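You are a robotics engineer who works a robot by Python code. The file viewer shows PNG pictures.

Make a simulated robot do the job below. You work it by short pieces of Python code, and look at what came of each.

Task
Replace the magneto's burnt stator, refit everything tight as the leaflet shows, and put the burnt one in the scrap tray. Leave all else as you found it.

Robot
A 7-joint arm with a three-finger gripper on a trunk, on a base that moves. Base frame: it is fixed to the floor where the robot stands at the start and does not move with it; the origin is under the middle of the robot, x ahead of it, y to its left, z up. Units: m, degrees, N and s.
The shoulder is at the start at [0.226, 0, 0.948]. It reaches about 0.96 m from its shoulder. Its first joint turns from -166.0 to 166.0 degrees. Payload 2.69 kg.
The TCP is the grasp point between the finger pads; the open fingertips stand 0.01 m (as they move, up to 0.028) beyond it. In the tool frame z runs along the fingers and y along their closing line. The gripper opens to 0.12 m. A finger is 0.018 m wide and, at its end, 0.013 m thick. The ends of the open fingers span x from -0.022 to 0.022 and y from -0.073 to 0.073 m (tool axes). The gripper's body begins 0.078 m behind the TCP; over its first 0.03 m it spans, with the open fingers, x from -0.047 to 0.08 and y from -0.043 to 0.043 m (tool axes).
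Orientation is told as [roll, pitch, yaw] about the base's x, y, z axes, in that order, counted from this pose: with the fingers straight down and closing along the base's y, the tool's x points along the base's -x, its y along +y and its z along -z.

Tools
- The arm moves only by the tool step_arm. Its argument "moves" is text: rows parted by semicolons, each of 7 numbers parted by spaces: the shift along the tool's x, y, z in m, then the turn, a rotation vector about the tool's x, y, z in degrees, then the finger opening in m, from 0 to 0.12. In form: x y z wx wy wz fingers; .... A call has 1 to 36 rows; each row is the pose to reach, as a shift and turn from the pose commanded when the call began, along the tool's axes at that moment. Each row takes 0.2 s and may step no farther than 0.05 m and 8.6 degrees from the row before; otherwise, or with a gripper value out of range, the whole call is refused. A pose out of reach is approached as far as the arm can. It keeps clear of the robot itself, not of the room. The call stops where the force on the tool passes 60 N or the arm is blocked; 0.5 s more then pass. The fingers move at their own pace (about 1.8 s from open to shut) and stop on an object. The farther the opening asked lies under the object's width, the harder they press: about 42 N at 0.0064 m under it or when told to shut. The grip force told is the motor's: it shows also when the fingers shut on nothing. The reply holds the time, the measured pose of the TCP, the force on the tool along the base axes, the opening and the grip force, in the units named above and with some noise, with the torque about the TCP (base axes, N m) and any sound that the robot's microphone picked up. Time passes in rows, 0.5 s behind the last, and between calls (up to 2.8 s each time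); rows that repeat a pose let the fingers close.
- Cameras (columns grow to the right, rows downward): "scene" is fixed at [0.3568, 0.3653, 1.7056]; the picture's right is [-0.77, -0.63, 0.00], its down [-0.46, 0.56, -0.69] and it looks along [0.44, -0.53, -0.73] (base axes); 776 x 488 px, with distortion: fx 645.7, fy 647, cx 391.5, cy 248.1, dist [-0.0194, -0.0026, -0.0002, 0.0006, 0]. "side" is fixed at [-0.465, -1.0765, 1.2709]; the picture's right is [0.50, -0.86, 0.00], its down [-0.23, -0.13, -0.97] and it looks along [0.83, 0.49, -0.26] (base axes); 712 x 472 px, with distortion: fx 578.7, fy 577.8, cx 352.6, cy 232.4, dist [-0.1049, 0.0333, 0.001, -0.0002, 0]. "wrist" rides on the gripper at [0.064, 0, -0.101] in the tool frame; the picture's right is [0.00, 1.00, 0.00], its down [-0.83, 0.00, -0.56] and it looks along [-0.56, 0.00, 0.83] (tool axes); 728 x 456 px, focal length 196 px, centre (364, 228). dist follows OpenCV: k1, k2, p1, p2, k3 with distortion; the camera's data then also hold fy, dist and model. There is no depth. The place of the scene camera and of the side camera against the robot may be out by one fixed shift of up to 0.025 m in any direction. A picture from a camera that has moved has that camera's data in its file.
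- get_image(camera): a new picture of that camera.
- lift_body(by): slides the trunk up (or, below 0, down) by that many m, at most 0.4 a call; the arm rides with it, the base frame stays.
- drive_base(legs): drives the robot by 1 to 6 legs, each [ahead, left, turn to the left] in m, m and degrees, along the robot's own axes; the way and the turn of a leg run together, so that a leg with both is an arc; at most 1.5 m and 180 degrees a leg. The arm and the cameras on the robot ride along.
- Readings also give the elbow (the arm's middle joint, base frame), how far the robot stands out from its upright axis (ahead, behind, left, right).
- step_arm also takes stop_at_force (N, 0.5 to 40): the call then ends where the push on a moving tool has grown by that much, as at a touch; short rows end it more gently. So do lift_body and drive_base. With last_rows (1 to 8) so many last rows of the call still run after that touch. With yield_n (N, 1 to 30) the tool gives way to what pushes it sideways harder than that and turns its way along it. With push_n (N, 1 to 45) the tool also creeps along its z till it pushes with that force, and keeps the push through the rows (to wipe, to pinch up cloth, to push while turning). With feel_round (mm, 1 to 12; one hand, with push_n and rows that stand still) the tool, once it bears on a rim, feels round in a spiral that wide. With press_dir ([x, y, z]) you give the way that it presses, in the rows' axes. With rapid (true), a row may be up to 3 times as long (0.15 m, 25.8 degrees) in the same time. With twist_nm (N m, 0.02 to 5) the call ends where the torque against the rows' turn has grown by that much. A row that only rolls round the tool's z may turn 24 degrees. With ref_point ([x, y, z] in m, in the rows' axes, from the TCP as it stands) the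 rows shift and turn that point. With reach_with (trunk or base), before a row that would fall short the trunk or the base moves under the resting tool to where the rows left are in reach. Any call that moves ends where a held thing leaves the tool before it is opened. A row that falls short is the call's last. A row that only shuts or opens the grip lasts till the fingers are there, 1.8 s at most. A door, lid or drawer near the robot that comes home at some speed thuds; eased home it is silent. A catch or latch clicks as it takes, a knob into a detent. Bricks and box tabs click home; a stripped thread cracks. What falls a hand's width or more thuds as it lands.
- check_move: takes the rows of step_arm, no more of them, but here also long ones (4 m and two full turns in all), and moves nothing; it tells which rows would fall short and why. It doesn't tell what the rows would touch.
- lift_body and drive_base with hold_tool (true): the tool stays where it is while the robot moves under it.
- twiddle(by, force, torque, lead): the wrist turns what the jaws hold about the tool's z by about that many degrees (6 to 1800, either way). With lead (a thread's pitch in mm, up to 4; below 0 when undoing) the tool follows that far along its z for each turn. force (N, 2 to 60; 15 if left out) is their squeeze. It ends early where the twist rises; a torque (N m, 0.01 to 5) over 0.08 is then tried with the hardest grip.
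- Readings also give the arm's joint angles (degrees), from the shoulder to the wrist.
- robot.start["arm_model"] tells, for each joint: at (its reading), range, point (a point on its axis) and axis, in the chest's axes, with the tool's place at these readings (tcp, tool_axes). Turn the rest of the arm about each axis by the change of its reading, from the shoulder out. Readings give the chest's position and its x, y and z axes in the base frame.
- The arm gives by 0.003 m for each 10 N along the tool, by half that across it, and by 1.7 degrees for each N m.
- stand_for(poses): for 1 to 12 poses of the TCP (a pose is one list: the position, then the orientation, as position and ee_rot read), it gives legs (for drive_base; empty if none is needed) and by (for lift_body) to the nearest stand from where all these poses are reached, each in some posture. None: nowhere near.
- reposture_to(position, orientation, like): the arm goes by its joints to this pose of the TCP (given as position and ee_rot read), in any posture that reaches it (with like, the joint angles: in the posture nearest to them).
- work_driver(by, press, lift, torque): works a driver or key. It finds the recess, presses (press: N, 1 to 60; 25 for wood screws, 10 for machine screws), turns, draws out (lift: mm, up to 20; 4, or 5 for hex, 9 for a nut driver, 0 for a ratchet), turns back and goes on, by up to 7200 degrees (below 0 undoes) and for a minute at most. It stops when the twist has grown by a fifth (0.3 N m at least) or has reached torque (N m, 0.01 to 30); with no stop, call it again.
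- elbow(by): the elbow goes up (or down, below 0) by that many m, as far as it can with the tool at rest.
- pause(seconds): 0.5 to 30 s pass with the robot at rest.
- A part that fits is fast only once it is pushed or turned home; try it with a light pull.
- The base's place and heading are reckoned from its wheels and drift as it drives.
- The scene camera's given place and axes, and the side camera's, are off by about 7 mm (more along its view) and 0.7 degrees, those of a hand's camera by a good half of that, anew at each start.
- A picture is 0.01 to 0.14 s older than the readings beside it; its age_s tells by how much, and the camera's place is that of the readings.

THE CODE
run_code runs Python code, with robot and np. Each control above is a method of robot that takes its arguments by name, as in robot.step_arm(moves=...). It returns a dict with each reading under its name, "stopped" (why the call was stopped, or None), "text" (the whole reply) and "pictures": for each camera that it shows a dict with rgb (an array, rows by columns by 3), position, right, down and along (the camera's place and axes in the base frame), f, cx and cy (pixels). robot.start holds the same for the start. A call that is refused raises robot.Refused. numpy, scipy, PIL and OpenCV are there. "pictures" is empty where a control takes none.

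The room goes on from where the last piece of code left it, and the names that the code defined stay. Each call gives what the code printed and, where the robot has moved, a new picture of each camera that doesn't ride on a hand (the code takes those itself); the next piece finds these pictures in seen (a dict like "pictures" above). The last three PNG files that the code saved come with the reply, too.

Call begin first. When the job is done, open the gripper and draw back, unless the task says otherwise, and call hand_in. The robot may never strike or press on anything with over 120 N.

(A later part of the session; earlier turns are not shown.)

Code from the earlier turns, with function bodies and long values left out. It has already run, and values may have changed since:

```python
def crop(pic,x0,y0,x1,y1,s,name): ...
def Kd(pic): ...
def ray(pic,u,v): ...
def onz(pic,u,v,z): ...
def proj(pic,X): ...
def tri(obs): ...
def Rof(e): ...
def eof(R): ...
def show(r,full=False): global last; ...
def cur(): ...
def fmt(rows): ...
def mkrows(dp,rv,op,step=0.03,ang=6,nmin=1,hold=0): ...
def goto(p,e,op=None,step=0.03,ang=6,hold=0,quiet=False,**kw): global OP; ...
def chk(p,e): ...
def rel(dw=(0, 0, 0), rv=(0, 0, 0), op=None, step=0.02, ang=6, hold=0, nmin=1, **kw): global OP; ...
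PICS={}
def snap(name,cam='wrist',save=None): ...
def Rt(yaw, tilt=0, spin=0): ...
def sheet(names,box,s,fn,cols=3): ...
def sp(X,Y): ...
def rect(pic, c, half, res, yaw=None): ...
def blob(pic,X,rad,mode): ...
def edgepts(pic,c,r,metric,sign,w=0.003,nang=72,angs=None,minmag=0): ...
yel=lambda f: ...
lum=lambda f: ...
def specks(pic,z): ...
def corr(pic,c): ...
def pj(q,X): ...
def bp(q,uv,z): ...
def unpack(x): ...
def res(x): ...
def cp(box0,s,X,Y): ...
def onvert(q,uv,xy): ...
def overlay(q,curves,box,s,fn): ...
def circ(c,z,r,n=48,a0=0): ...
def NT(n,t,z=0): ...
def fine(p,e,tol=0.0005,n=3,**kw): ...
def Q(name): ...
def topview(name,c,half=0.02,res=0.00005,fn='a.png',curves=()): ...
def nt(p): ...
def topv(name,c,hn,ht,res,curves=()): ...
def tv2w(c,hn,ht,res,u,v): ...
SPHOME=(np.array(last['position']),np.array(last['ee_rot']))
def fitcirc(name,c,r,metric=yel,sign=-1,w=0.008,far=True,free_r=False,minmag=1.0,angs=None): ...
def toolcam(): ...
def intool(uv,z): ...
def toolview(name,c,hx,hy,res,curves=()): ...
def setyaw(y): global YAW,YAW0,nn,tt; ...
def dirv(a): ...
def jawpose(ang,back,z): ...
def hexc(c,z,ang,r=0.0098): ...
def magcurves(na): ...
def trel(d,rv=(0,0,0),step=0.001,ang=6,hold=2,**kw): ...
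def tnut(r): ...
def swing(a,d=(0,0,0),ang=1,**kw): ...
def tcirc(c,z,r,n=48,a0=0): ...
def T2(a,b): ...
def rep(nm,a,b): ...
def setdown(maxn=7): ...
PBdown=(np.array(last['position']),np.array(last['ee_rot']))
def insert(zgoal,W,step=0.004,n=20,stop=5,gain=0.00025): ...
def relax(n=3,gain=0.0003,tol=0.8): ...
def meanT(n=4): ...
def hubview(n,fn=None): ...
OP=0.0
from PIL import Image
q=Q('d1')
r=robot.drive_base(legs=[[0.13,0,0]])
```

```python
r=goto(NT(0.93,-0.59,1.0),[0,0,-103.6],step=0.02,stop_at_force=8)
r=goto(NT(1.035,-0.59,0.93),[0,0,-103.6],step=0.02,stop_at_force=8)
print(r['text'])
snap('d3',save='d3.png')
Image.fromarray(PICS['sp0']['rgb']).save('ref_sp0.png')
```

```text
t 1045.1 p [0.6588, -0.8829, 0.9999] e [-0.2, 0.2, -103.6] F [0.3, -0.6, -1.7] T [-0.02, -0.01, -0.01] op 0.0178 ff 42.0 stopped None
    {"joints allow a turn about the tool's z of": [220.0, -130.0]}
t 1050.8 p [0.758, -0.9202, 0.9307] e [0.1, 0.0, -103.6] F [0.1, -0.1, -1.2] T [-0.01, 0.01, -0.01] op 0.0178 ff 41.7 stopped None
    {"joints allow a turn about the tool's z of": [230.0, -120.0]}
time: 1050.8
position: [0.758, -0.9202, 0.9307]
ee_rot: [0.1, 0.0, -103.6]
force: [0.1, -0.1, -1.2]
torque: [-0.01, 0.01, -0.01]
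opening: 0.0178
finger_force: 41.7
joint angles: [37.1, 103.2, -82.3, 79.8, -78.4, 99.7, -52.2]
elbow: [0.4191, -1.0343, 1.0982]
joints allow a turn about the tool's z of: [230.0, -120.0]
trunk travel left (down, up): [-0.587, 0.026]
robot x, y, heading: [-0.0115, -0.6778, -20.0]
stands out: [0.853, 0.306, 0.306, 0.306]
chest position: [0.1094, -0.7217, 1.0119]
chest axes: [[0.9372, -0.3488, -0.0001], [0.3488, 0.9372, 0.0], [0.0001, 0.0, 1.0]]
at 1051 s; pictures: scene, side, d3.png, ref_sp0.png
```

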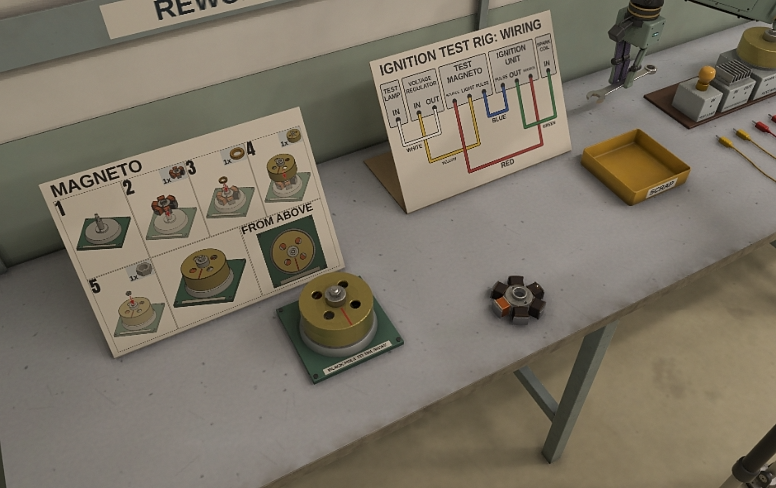

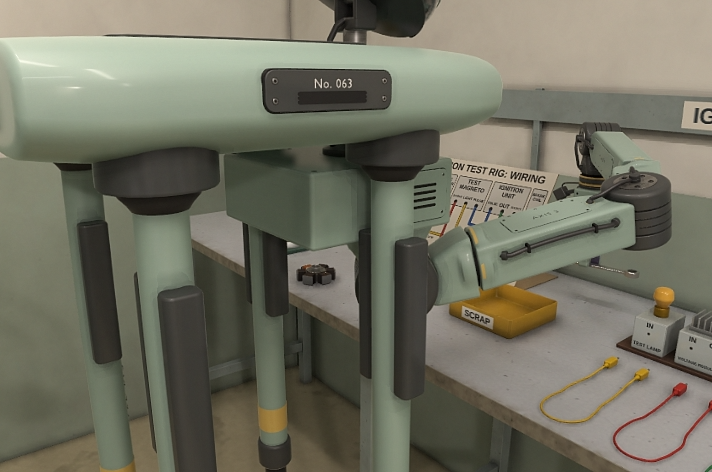

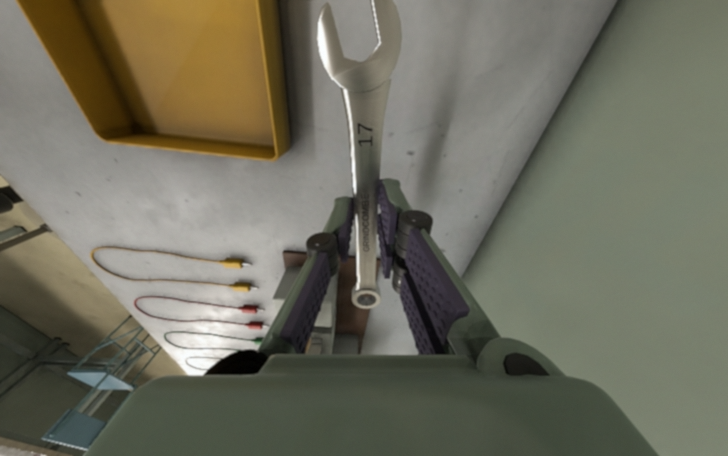

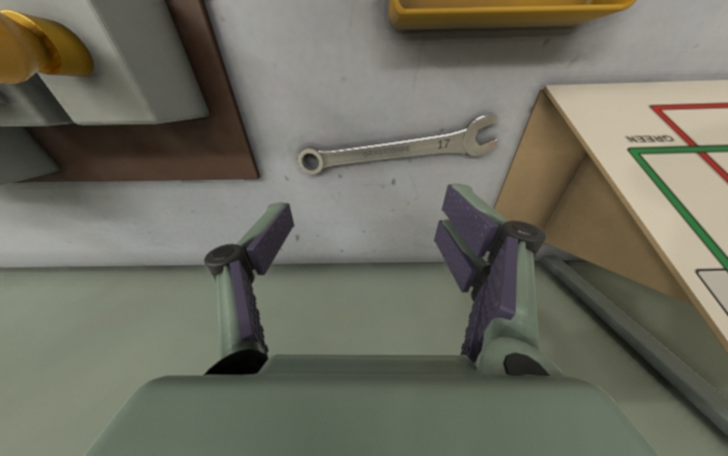

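```python
for nm,a,b,z in [('tray rim corner',(218,222),(275,158),0.84),('spot',(457,181),(410,153),0.803),('plug',(193,320),(232,263),0.81),('plug2',(207,343),(241,288),0.81)]:
    pa=onz(Q('sp4'),*a,z); pb=onz(Q('d3'),*b,z); print(nm,np.round(pa,4),np.round(pb,4),np.round(pb-pa,4))
print(nt(SPHOME[0]))
```

```text
tray rim corner [ 0.6662 -0.8989  0.84  ] [ 0.6779 -0.8816  0.84  ] [0.0117 0.0173 0.    ]
spot [ 0.8341 -0.9297  0.803 ] [ 0.8084 -0.917   0.803 ] [-0.0257  0.0127  0.    ]
plug [ 0.5094 -1.0258  0.81  ] [ 0.5238 -1.0141  0.81  ] [0.0144 0.0117 0.    ]
plug2 [ 0.4869 -1.0788  0.81  ] [ 0.5039 -1.0693  0.81  ] [0.017  0.0094 0.    ]
[ 1.0409 -0.5891  0.8301]
at 1051 s; pictures: none, as the robot has not moved
```

```python
r=goto(NT(1.046,-0.578,0.875),[0,0,-103.6],step=0.015,stop_at_force=6)
r=goto(NT(1.046,-0.573,0.84),[0,0,-103.6],step=0.01,stop_at_force=5)
snap('d4',save='d4.png')
r=rel([0,0,-0.014],step=0.001,stop_at_force=3)
snap('d5',save='d5.png')
print(r['text'])
```

```text
t 1053.6 p [0.7694, -0.9136, 0.8759] e [0.2, 0.0, -103.6] F [0.0, 0.7, -1.8] T [-0.01, 0.0, 0.0] op 0.0178 ff 42.1 stopped None
    {"joints allow a turn about the tool's z of": [230.0, -120.0]}
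t 1055.4 p [0.7733, -0.9074, 0.8388] e [0.1, 0.0, -103.6] F [-0.7, -0.5, -2.1] T [-0.05, 0.0, -0.01] op 0.0178 ff 42.4 stopped None
    {"joints allow a turn about the tool's z of": [230.0, -120.0]}
t 1058.0 p [0.7735, -0.9081, 0.8308] e [-0.1, 0.0, -103.6] F [-0.2, -1.1, -0.1] T [-0.06, -0.01, 0.03] op 0.0178 ff 42.3 stopped stopped in row 10: the force on the tool changed by as much as was asked; the commanded pose now lies on the row's line, as far along as the tool got
    {"joints allow a turn about the tool's z of": [220.0, -120.0], 'stopped in row 10': "the force on the tool changed by as much as was asked; the commanded pose now lies on the row's line, as far along as the tool got"}
time: 1058.0
position: [0.7735, -0.9081, 0.8308]
ee_rot: [-0.1, 0.0, -103.6]
force: [-0.2, -1.1, -0.1]
torque: [-0.06, -0.01, 0.03]
opening: 0.0178
finger_force: 42.3
joint angles: [35.2, 95.9, -88.9, 81.0, -84.1, 92.2, -50.8]
elbow: [0.4325, -1.0314, 1.0504]
joints allow a turn about the tool's z of: [220.0, -120.0]
trunk travel left (down, up): [-0.589, 0.024]
robot x, y, heading: [-0.0115, -0.6778, -20.0]
stands out: [0.866, 0.306, 0.306, 0.306]
chest position: [0.1093, -0.7218, 1.0119]
chest axes: [[0.9372, -0.3488, 0.0], [0.3488, 0.9372, 0.0], [0.0, 0.0, 1.0]]
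stopped in row 10: the force on the tool changed by as much as was asked; the commanded pose now lies on the row's line, as far along as the tool got
at 1058 s; pictures: scene, side, d4.png, d5.png
```

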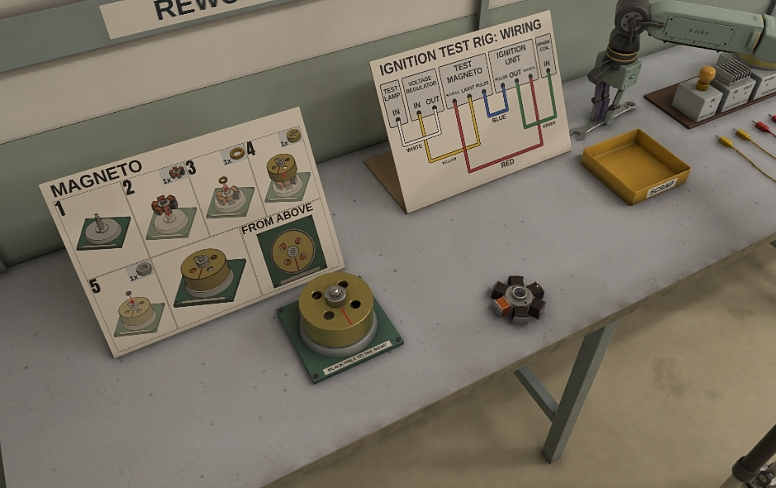

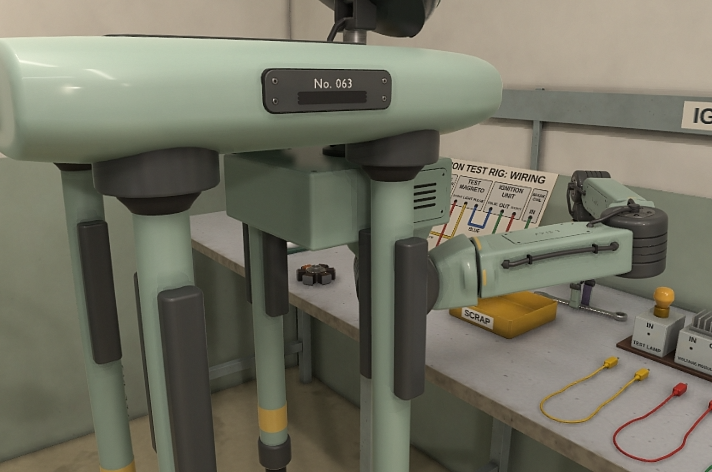

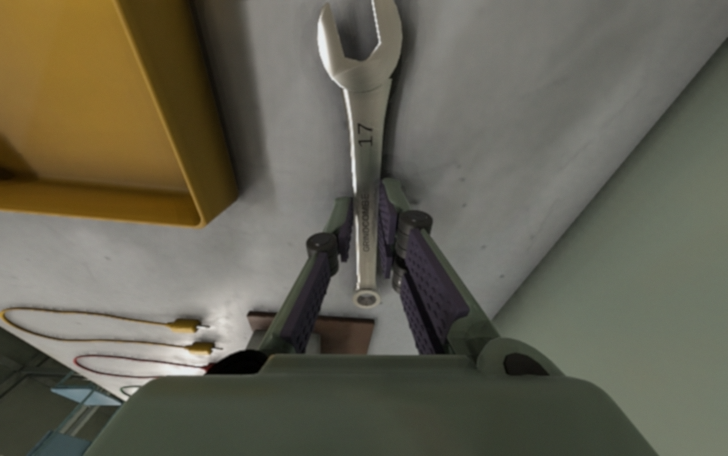

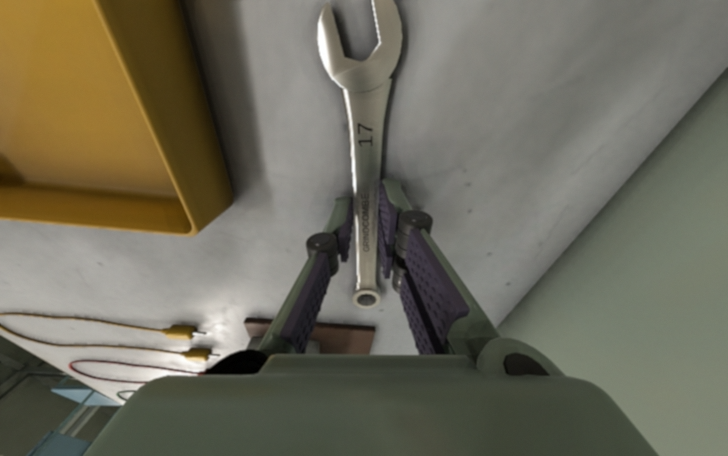

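```python
r=rel([0,0,0],op=0.04,hold=4)
snap('d6',save='d6.png')
r=rel([0,0,0.04],step=0.01,stop_at_force=6)
r=goto(NT(1.02,-0.60,0.95),[0,0,-103.6],step=0.02,stop_at_force=8)
r=goto(NT(0.87,-0.57,1.0),[0,0,-103.6],step=0.025)
snap('d7',save='d7.png')
print(OP)
```

```text
t 1059.6 p [0.7735, -0.908, 0.8308] e [-0.1, 0.0, -103.6] F [0.0, -0.1, 1.4] T [0.04, 0.03, 0.01] op 0.0398 ff 0.1 stopped None
    {'mean force': [-0.15, -0.22, 0.13], "joints allow a turn about the tool's z of": [220.0, -120.0]}
t 1061.7 p [0.7733, -0.9087, 0.8705] e [-0.2, 0.1, -103.7] F [-0.3, -0.7, 0.5] T [0.01, -0.02, -0.04] op 0.0398 ff 0.0 stopped None
    {"joints allow a turn about the tool's z of": [230.0, -120.0]}
t 1065.6 p [0.7384, -0.9253, 0.95] e [-0.2, 0.1, -103.7] F [0.4, 0.2, 0.6] T [0.01, 0.03, -0.01] op 0.0398 ff 0.1 stopped None
    {"joints allow a turn about the tool's z of": [230.0, -120.0]}
t 1067.5 p [0.6074, -0.8423, 0.9997] e [0.3, -0.2, -103.7] F [-0.5, 0.0, 0.2] T [0.01, 0.01, -0.03] op 0.0398 ff 0.0 stopped None
    {"joints allow a turn about the tool's z of": [210.0, -140.0]}
0.04
at 1067 s; pictures: scene, side, d6.png, d7.png
```

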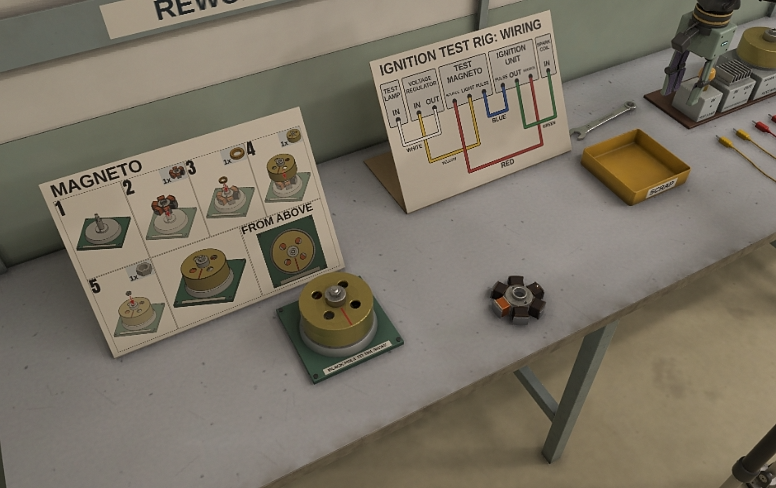

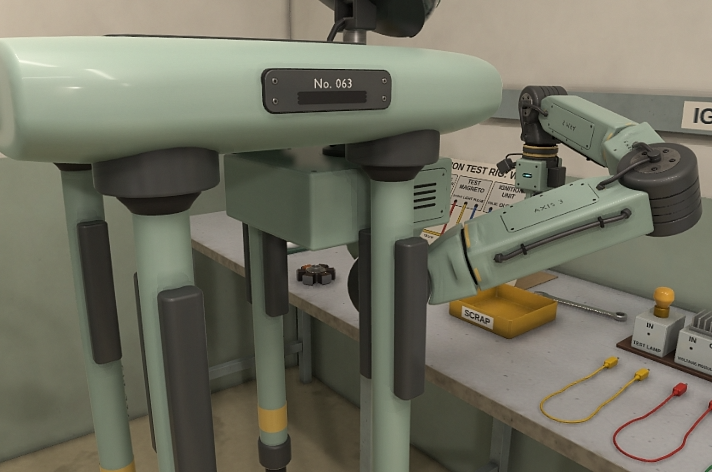

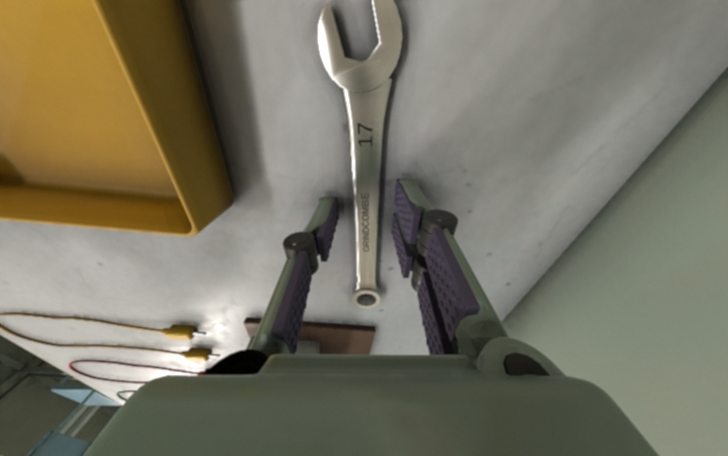

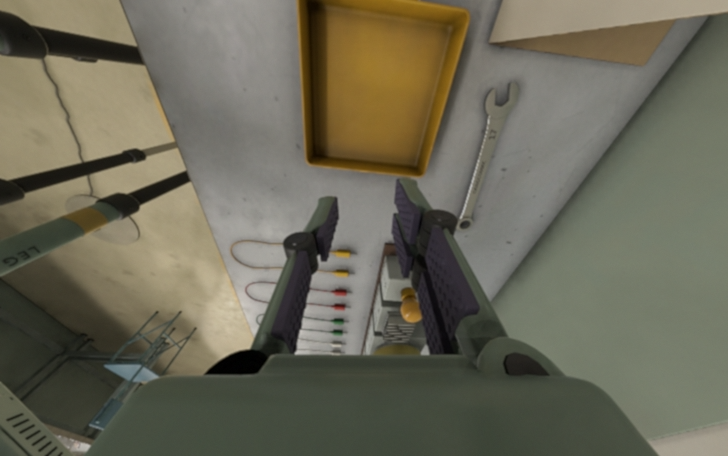

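```python
r=goto(NT(0.85,-0.55,1.04),[0,0,-103.6],step=0.025)
r=goto(NT(0.85,-0.55,1.04),[0,0,-21],ang=8,op=0.112)
print(r['text'])
snap('e0',save='e0.png')
r=robot.drive_base(legs=[[-0.13,0,0],[0,0.36,0]]); last=r; show(r); print(r['text'])
print(nt(cur()[0]))
snap('e1',save='e1.png')
chk(NT(0.70,-0.091,0.95),[0,0,-21]); chk(NT(0.70,-0.091,0.824),[0,0,-21]); chk(NT(0.875,-0.505,0.95),[0,0,-21]); chk(NT(0.875,-0.505,0.824),[0,0,-21])
```

```text
t 1068.3 p [0.5993, -0.8163, 1.0401] e [0.0, -0.1, -103.4] F [1.0, -0.2, -0.1] T [-0.01, -0.01, -0.03] op 0.0398 ff 0.0 stopped None
    {"joints allow a turn about the tool's z of": [200.0, -140.0]}
t 1071.0 p [0.5967, -0.8177, 1.0398] e [0.1, 0.2, -20.7] F [0.4, -0.9, -0.5] T [-0.01, 0.02, 0.02] op 0.1116 ff 0.0 stopped None
    {"joints allow a turn about the tool's z of": [290.0, -60.0]}
time: 1071.0
position: [0.5967, -0.8177, 1.0398]
ee_rot: [0.1, 0.2, -20.7]
force: [0.4, -0.9, -0.5]
torque: [-0.01, 0.02, 0.02]
opening: 0.1116
finger_force: 0.0
joint angles: [47.7, 109.7, -62.4, 108.1, -61.1, 108.1, -109.8]
elbow: [0.3543, -1.0562, 1.1481]
joints allow a turn about the tool's z of: [290.0, -60.0]
trunk travel left (down, up): [-0.589, 0.024]
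robot x, y, heading: [-0.0115, -0.6778, -20.0]
stands out: [0.665, 0.306, 0.306, 0.306]
chest position: [0.1096, -0.7219, 1.011]
chest axes: [[0.9372, -0.3488, -0.0001], [0.3488, 0.9372, 0.0001], [0.0, -0.0001, 1.0]]
t 1075.0 p [0.6019, -0.4306, 1.0411] e [-0.1, 0.3, -20.1] F [0.1, 0.5, -0.5] T [-0.03, 0.01, 0.04] op 0.1116 ff 0.2 stopped None
time: 1075.0
position: [0.6019, -0.4306, 1.0411]
ee_rot: [-0.1, 0.3, -20.1]
force: [0.1, 0.5, -0.5]
torque: [-0.03, 0.01, 0.04]
opening: 0.1116
finger_force: 0.2
joint angles: [47.6, 109.7, -62.4, 108.1, -61.1, 108.1, -109.6]
elbow: [0.364, -0.6728, 1.1491]
trunk travel left (down, up): [-0.588, 0.025]
robot x, y, heading: [-0.0087, -0.3018, -19.8]
stands out: [0.665, 0.306, 0.306, 0.306]
chest position: [0.1124, -0.3413, 1.0111]
chest axes: [[0.9414, -0.3373, 0.0], [0.3373, 0.9414, -0.0011], [0.0004, 0.0011, 1.0]]
[ 0.7159 -0.1875  1.0411]
every row is in reach
every row is in reach
every row is in reach
every row is in reach
at 1075 s; pictures: scene, side, e0.png, e1.png
```

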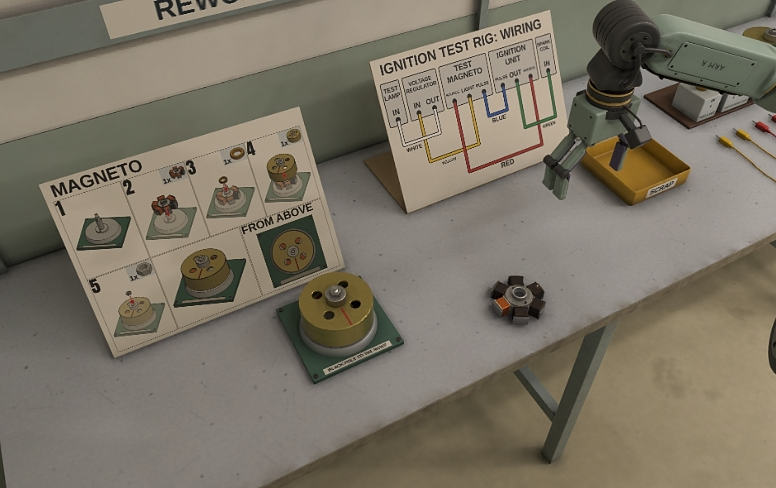

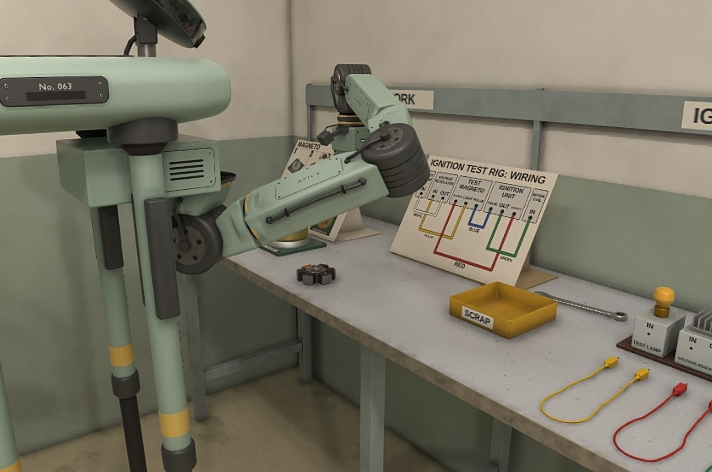

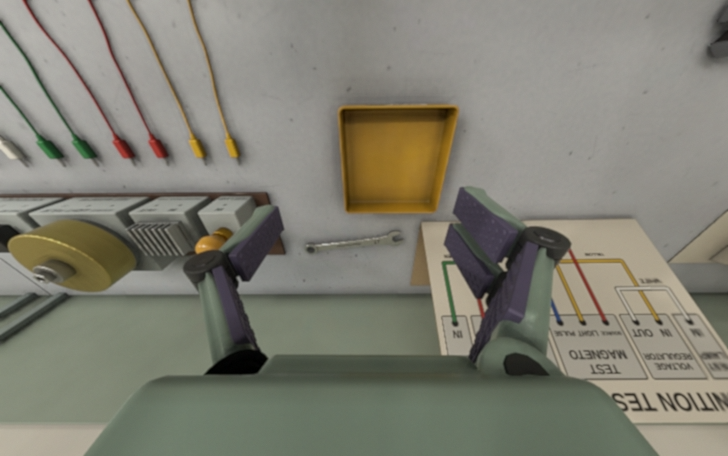

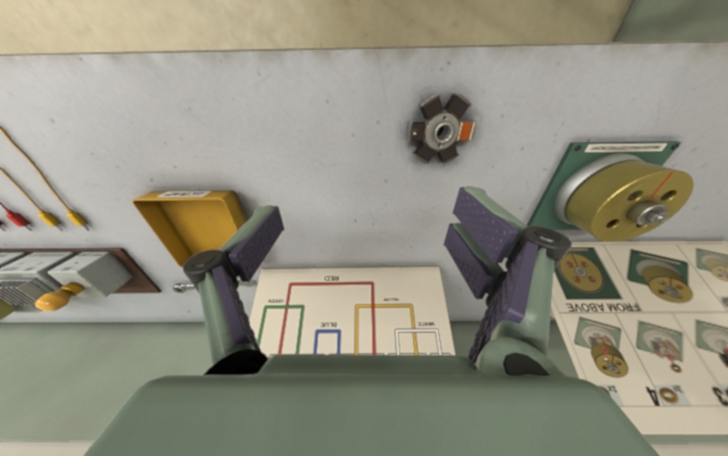

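```python
q=Q('e1')
pb=onz(q,444,132,0.829); print(pb,nt(pb), PBdown)
for u,v in [(100,53),(600,44)]: print(nt(onz(q,u,v,0.803)))
r=goto([pb[0],pb[1],0.90],[0,0,-20.5],step=0.025,op=0.115)
snap('e2',save='e2.png')
crop(PICS['e2'],240,20,500,260,4,'c1.png')
```

```text
[ 0.6168 -0.315   0.829 ] [ 0.6886 -0.0742  0.829 ] (array([ 0.621 , -0.3345,  0.8243]), array([ -0.2,  -0.2, -21.1]))
[ 0.6071 -0.5328  0.803 ]
[0.5879 0.1081 0.803 ]
t 1077.0 p [0.6181, -0.3146, 0.8978] e [0.1, 0.1, -20.7] F [0.2, 0.6, 0.5] T [0.0, -0.03, -0.01] op 0.1143 ff 0.0 stopped None
    {"joints allow a turn about the tool's z of": [270.0, -80.0]}
at 1077 s; pictures: scene, side, e2.png, c1.png
```

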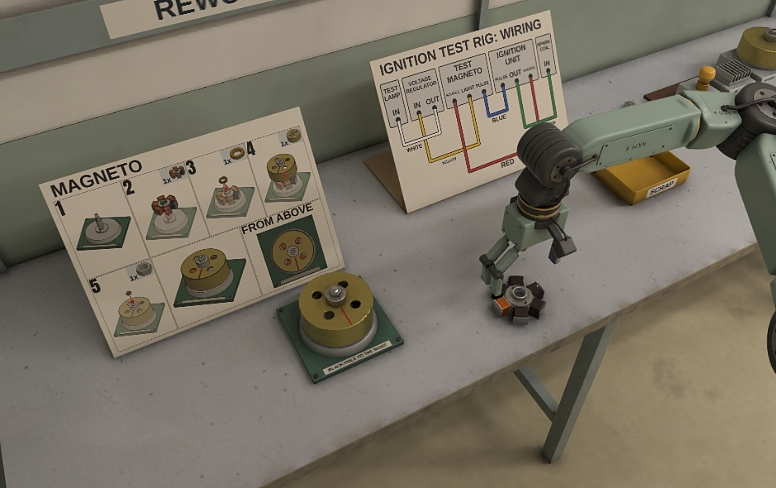

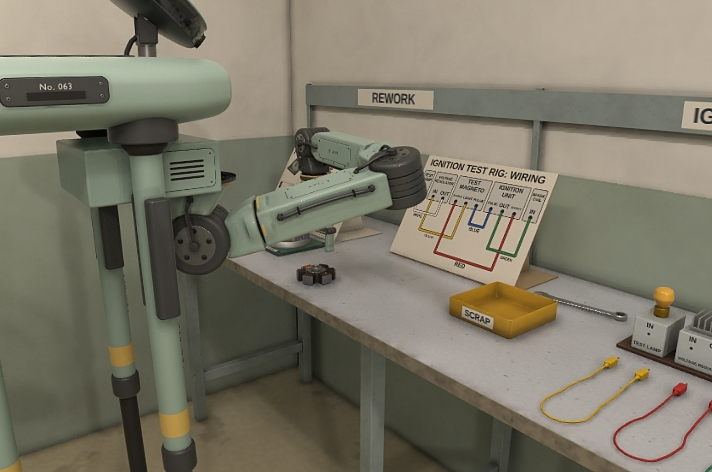

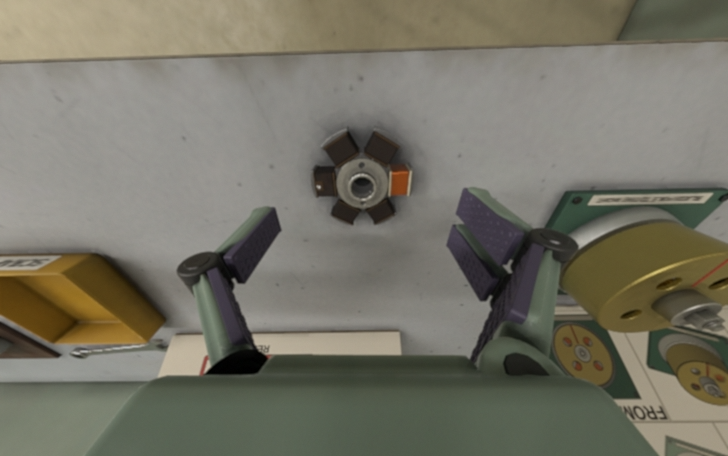

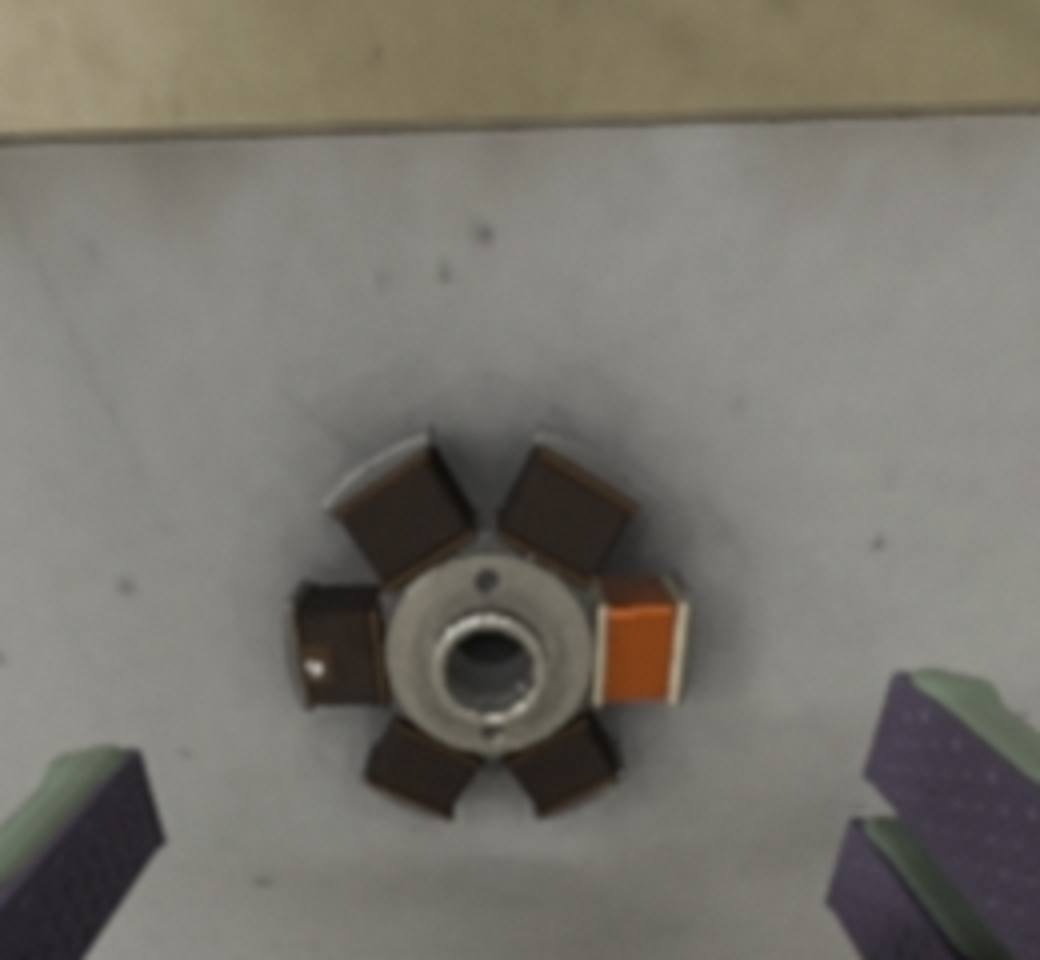

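```python
q=Q('e2')
for z in (0.825,0.83,0.835,0.84):
    print(z, np.round(onz(q,362.1,186.6,z),4), np.round(onz(Q('e1'),444,131.5,z),4))
a=onz(q,240+486/4-.4,20+579/4-.4,0.826); b=onz(q,240+491/4-.4,20+733/4-.4,0.826)
print(a,b,(a+b)/2, np.degrees(np.arctan2(*(b-a)[[1,0]])))
a=onz(q,240+295/4-.4,20+645/4-.4,0.82); b=onz(q,240+690/4-.4,20+640/4-.4,0.82); print(a,b,(a+b)/2,np.linalg.norm(b-a))
a=onz(q,240+680/4-.4,20+600/4-.4,0.83); b=onz(q,240+675/4-.4,20+703/4-.4,0.83); print(np.degrees(np.arctan2(*(b-a)[[1,0]])))
Image.fromarray(PICS['b0']['rgb']).save('ref_b0.png'); print(PICS['b0']['position'])
```

```text
0.825 [ 0.6198 -0.3184  0.825 ] [ 0.6171 -0.3137  0.825 ]
0.83 [ 0.6179 -0.3176  0.83  ] [ 0.6159 -0.3152  0.83  ]
0.835 [ 0.616  -0.3169  0.835 ] [ 0.6146 -0.3167  0.835 ]
0.84 [ 0.6142 -0.3161  0.84  ] [ 0.6134 -0.3182  0.84  ]
[ 0.5999 -0.3118  0.826 ] [ 0.6352 -0.324   0.826 ] [ 0.6175 -0.3179  0.826 ] -19.001905024079917
[ 0.6001 -0.3605  0.82  ] [ 0.6316 -0.2724  0.82  ] [ 0.6158 -0.3164  0.82  ] 0.09356866593496771
-15.798392386854712
[ 0.5633 -0.3107  1.0599]
at 1077 s; pictures: ref_b0.png
```

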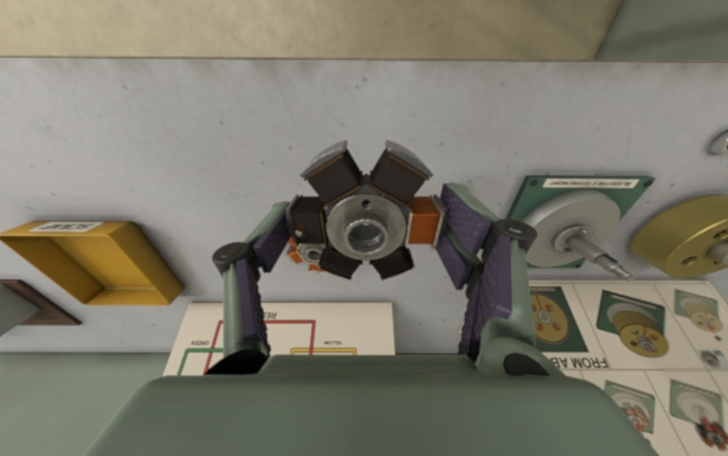

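```python
r=goto([0.616,-0.3168,0.86],[0,0,-19.2],step=0.015,op=0.115,stop_at_force=5)
r=goto([0.616,-0.3168,0.825],[0,0,-19.2],step=0.005,op=0.115,stop_at_force=4)
snap('e3',save='e3.png')
sheet(['b0','e3'],(240,110,500,310),3,'c1.png',cols=2)
```

```text
t 1078.9 p [0.6154, -0.3174, 0.8605] e [0.0, -0.4, -19.1] F [0.8, 0.1, -0.3] T [-0.02, -0.03, 0.02] op 0.1143 ff 0.0 stopped None
    {"joints allow a turn about the tool's z of": [270.0, -80.0]}
t 1080.9 p [0.6159, -0.3177, 0.8248] e [0.2, 0.0, -19.0] F [-0.3, 0.1, -0.2] T [0.0, -0.01, 0.0] op 0.1143 ff 0.0 stopped None
    {"joints allow a turn about the tool's z of": [270.0, -80.0]}
at 1081 s; pictures: scene, side, e3.png, c1.png
```

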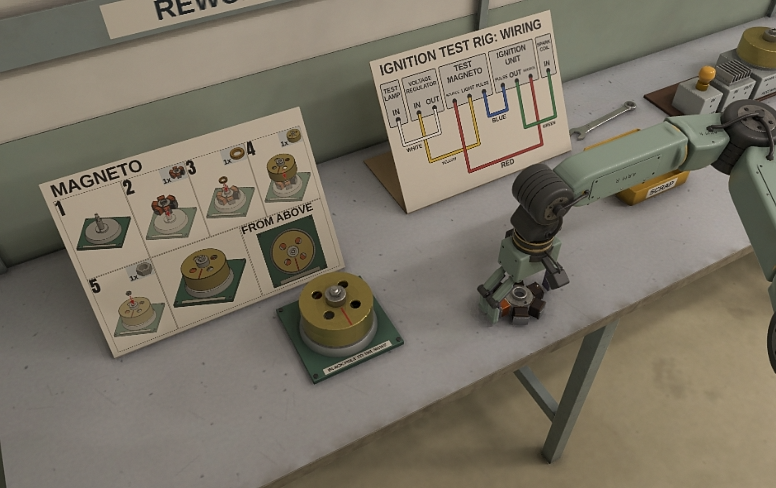

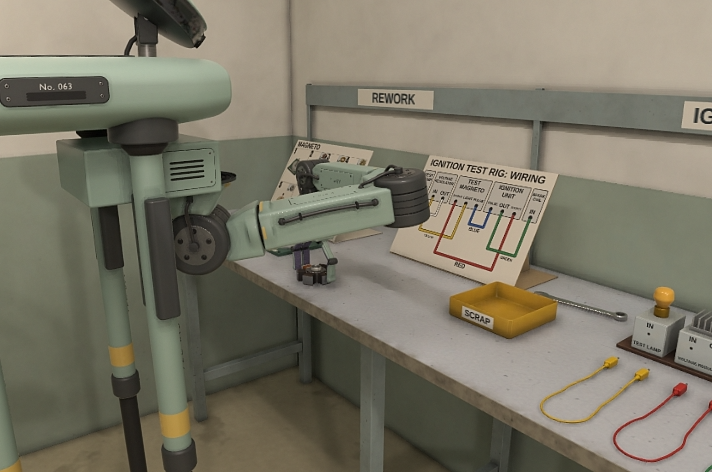

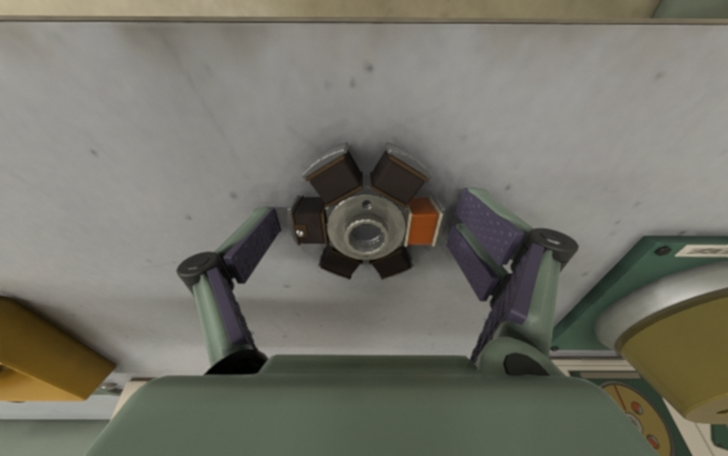

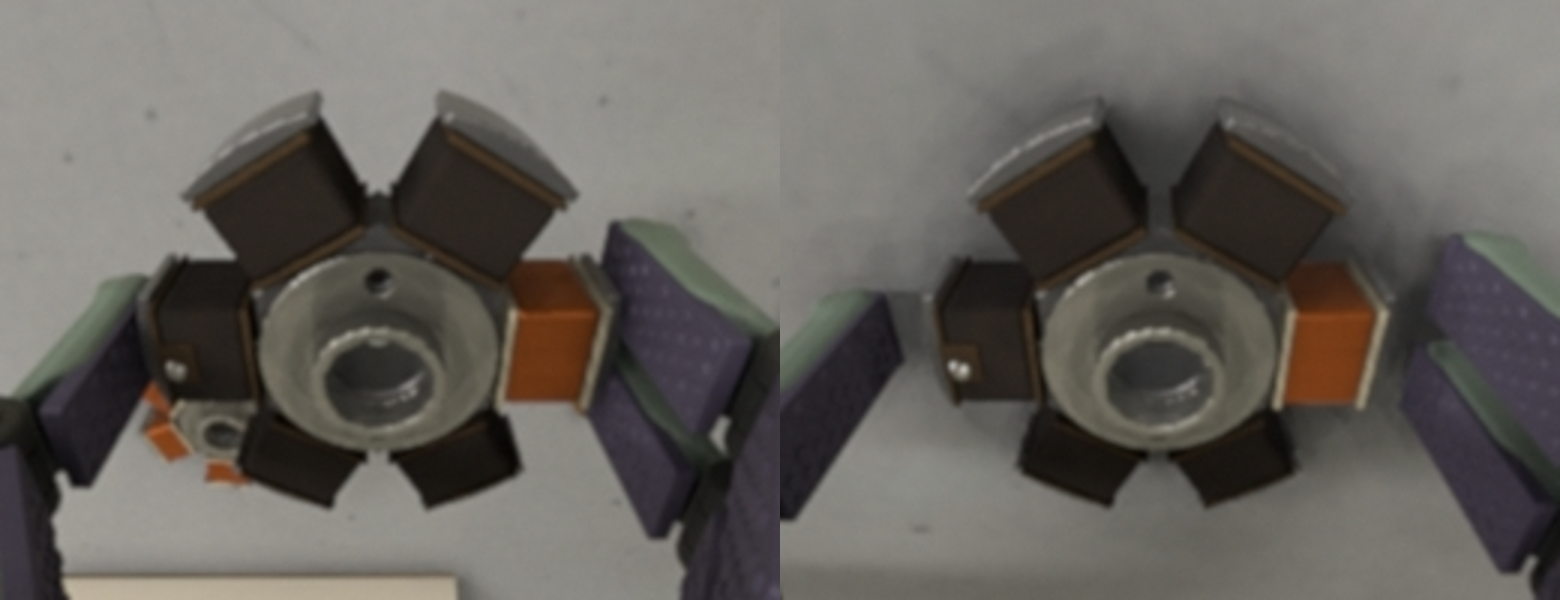

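```python
r=rel([0,0,0],op=0.099,hold=3)
r=rel([0,0,0],op=0.085,hold=4)
r=rel([0,0,0.02],step=0.005,hold=3)
r=rel([0,0,0.09],step=0.015,hold=2)
snap('e4',save='e4.png')
print(nt(cur()[0]))
```

```text
t 1082.1 p [0.6156, -0.3173, 0.825] e [0.2, 0.0, -19.0] F [0.6, -0.2, 0.0] T [0.0, 0.02, 0.03] op 0.0983 ff 0.1 stopped None
    {'mean force': [0.14, 0.03, 0.0], "joints allow a turn about the tool's z of": [270.0, -80.0]}
t 1083.7 p [0.6156, -0.3173, 0.8252] e [0.1, 0.0, -19.0] F [0.9, 1.0, -0.1] T [-0.13, -0.05, 0.02] op 0.0961 ff 42.5 stopped None
    {'mean force': [-0.02, -0.46, 0.51], "joints allow a turn about the tool's z of": [270.0, -80.0]}
t 1085.2 p [0.6154, -0.3168, 0.8452] e [0.1, 0.0, -19.0] F [0.9, 0.2, -6.1] T [-0.01, -0.01, -0.01] op 0.0961 ff 41.6 stopped None
    {'mean force': [-0.07, -0.06, -6.56], "joints allow a turn about the tool's z of": [270.0, -80.0]}
t 1086.9 p [0.6163, -0.3178, 0.9352] e [0.1, 0.0, -19.0] F [0.1, -0.4, -6.5] T [0.01, 0.0, 0.01] op 0.0961 ff 42.3 stopped None
    {'mean force': [0.11, 0.05, -5.63], "joints allow a turn about the tool's z of": [270.0, -80.0]}
[ 0.6891 -0.077   0.9352]
at 1087 s; pictures: scene, side, e4.png
```

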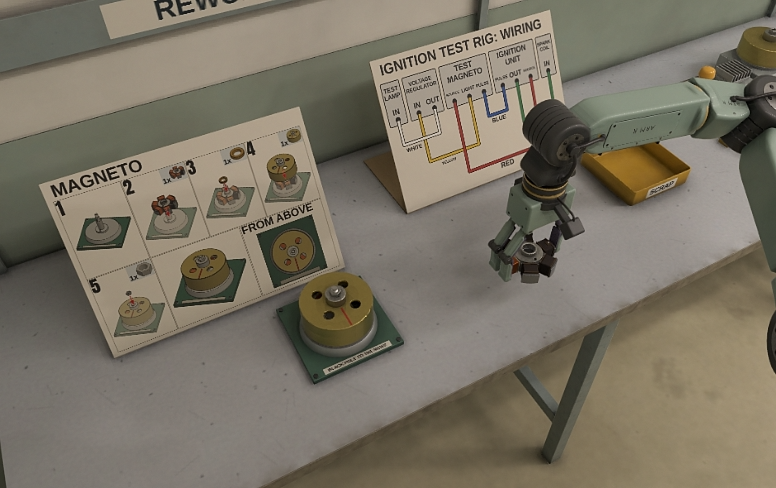

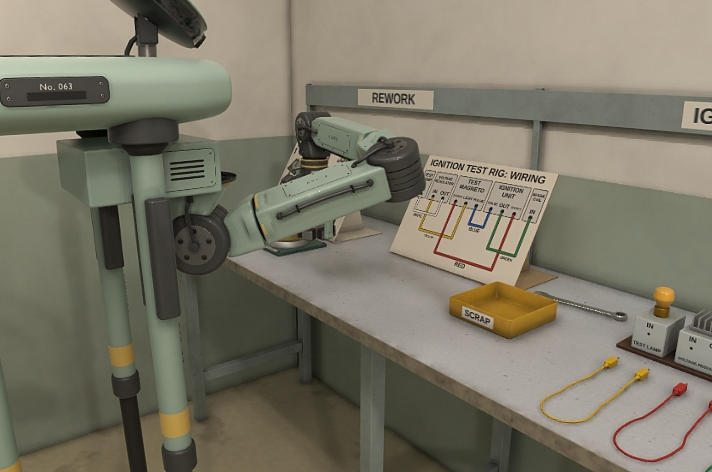

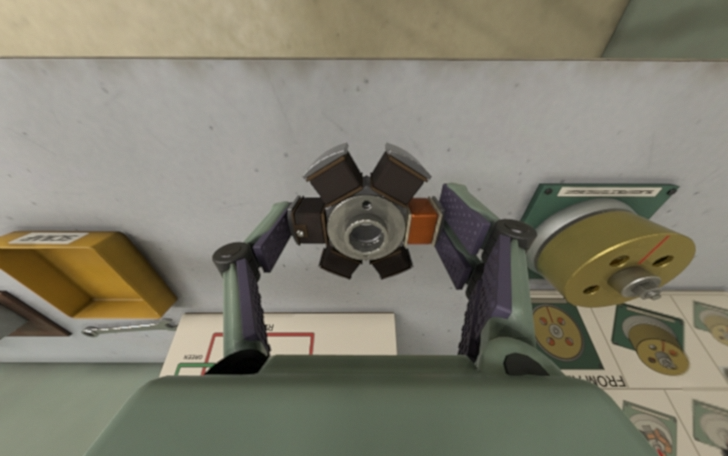

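```python
r=goto(NT(0.80,-0.40,0.95),[0,0,-19.2],step=0.025)
r=goto(NT(0.865,-0.485,0.95),[0,0,-19.2],step=0.02,hold=2)
print(r['text'])
snap('e5',save='e5.png')
```

```text
t 1090.3 p [0.6043, -0.6582, 0.9494] e [-0.1, 0.3, -19.1] F [-0.2, 0.1, -5.9] T [0.03, 0.01, -0.01] op 0.0961 ff 42.0 stopped None
    {"joints allow a turn about the tool's z of": [140.0, -30.0]}
t 1092.1 p [0.6332, -0.7618, 0.9506] e [-0.1, -0.1, -19.5] F [-0.7, -0.8, -5.6] T [-0.01, -0.02, 0.01] op 0.0961 ff 41.5 stopped None
    {'mean force': [0.27, -0.74, -5.95], "joints allow a turn about the tool's z of": [340.0, -10.0]}
time: 1092.1
position: [0.6332, -0.7618, 0.9506]
ee_rot: [-0.1, -0.1, -19.5]
force: [-0.7, -0.8, -5.6]
mean force: [0.27, -0.74, -5.95]
torque: [-0.01, -0.02, 0.01]
opening: 0.0961
finger_force: 41.5
joint angles: [63.2, 103.9, -80.1, 78.7, -78.2, 102.1, -162.2]
elbow: [0.2815, -0.7161, 1.1026]
joints allow a turn about the tool's z of: [340.0, -10.0]
trunk travel left (down, up): [-0.588, 0.025]
robot x, y, heading: [-0.0089, -0.3022, -19.8]
stands out: [0.806, 0.306, 0.306, 0.362]
chest position: [0.1143, -0.3415, 1.0114]
chest axes: [[0.9415, -0.3371, -0.0005], [0.3371, 0.9415, 0.0], [0.0005, -0.0002, 1.0]]
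at 1092 s; pictures: scene, side, e5.png
```

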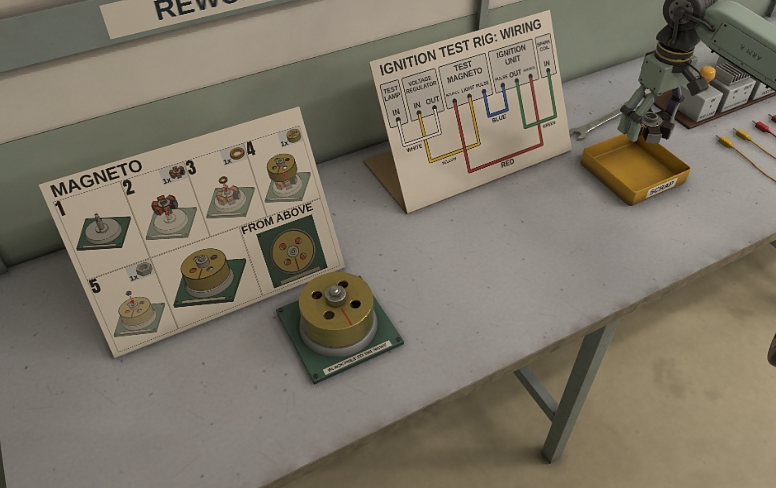

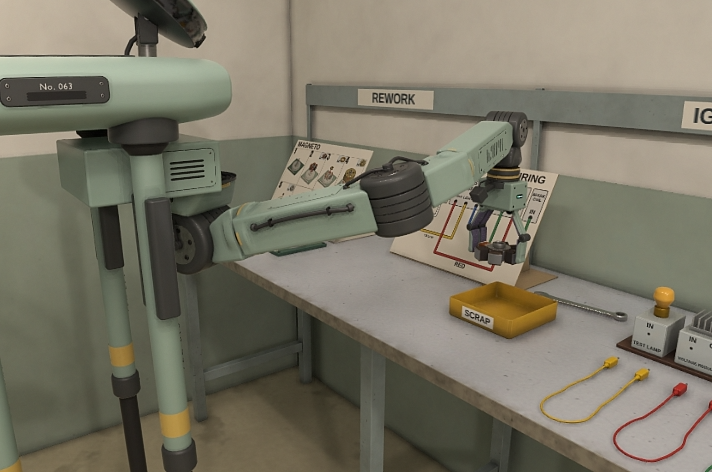

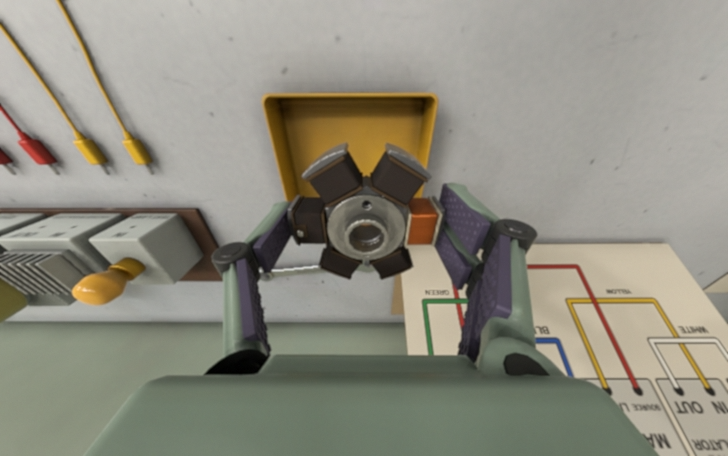

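```python
q=Q('e5')
for z in (0.835,0.84):
    a=onz(q,263,95,z); b=onz(q,438,95,z); L=np.linalg.norm(b-a); d=(b-a)/L; nrm=np.array([d[1],-d[0],0])
    print(z,a,b,L,np.degrees(np.arctan2(nrm[1],nrm[0])), (a+b)/2+nrm*L/2)
q0=Q('e0')
cs=[onz(q0,u,v,0.84) for u,v in [(339,106),(459,105),(437,212),(346,212)]]
print([round(float(np.linalg.norm(cs[i]-cs[(i+1)%4])),4) for i in range(4)])
TC=(a+b)/2+nrm*L/2
r=goto([TC[0],TC[1],0.95],[0,0,-64],ang=5)
r=goto([TC[0],TC[1],0.885],[0,0,-64],step=0.015,stop_at_force=5)
snap('e6',save='e6.png')
```

```text
0.835 [ 0.5373 -0.8277  0.835 ] [ 0.5903 -0.6773  0.835 ] 0.15944492864596585 -19.417870933726995 [ 0.6389 -0.779   0.835 ]
0.84 [ 0.538  -0.8257  0.84  ] [ 0.5898 -0.6788  0.84  ] 0.15575620192084658 -19.417870933726984 [ 0.6373 -0.7781  0.84  ]
[0.1556, 0.1581, 0.1585, 0.157]
t 1094.3 p [0.6383, -0.7776, 0.9498] e [0.1, 0.1, -63.9] F [-0.2, -1.0, -6.2] T [0.03, -0.01, -0.03] op 0.0961 ff 41.8 stopped None
    {"joints allow a turn about the tool's z of": [300.0, -50.0]}
t 1097.4 p [0.6377, -0.7791, 0.8849] e [0.2, 0.1, -63.7] F [0.0, 0.1, -5.6] T [0.03, -0.01, -0.01] op 0.0961 ff 42.4 stopped None
    {"joints allow a turn about the tool's z of": [300.0, -50.0]}
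at 1097 s; pictures: scene, side, e6.png
```

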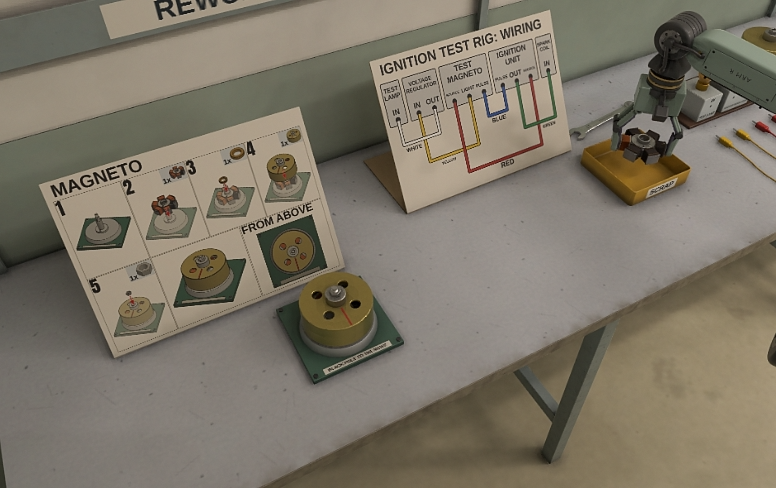

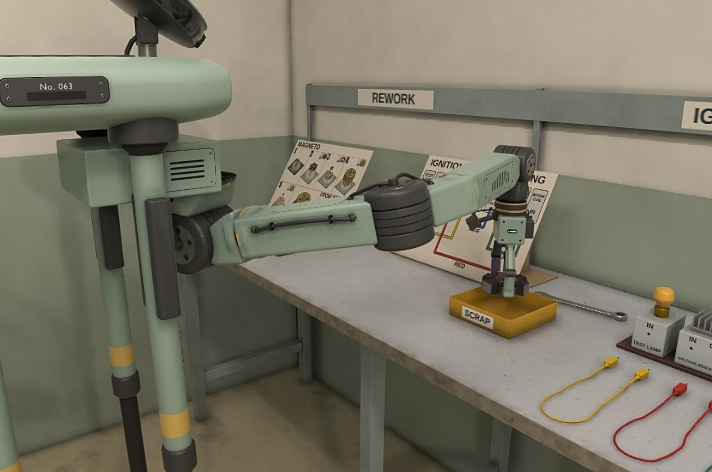

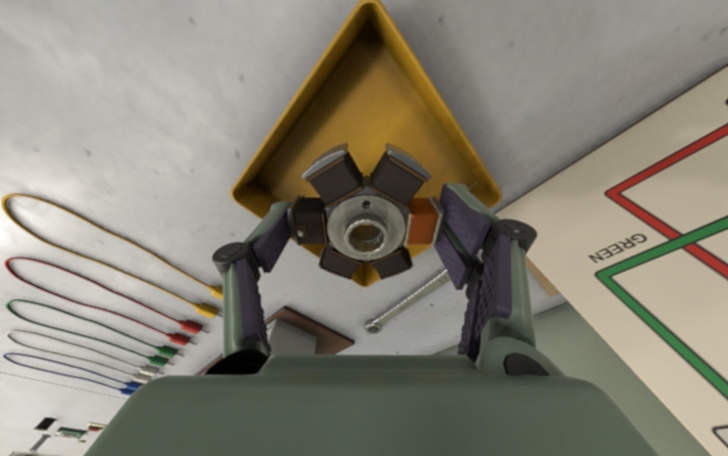

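```python
r=goto([TC[0],TC[1],0.838],[0,0,-64],step=0.006,stop_at_force=4)
if not r['stopped']:
    r=rel([0,0,-0.016],step=0.001,stop_at_force=5)
r=robot.pause(seconds=1.0); last=r; show(r)
snap('e7',save='e7.png')
```

```text
t 1099.8 p [0.6362, -0.7788, 0.838] e [0.0, 0.1, -64.3] F [-0.1, 0.3, -6.0] T [-0.02, 0.01, 0.0] op 0.0961 ff 42.3 stopped None
    {"joints allow a turn about the tool's z of": [300.0, -50.0]}
t 1102.9 p [0.6377, -0.778, 0.83] e [0.1, 0.1, -64.3] F [-0.3, -0.4, -4.7] T [-0.01, -0.01, 0.07] op 0.0961 ff 41.9 stopped stopped in row 13: the force on the tool changed by as much as was asked; the commanded pose now lies on the row's line, as far along as the tool got
    {"joints allow a turn about the tool's z of": [300.0, -50.0], 'stopped in row 13': "the force on the tool changed by as much as was asked; the commanded pose now lies on the row's line, as far along as the tool got"}
t 1103.9 p [0.6363, -0.7771, 0.8293] e [-0.2, -0.1, -64.4] F [0.4, -0.2, -4.6] T [0.05, -0.05, -0.06] op 0.0961 ff 42.1 stopped None
    {'mean force': [-0.02, -0.33, -4.82]}
at 1104 s; pictures: scene, side, e7.png
```

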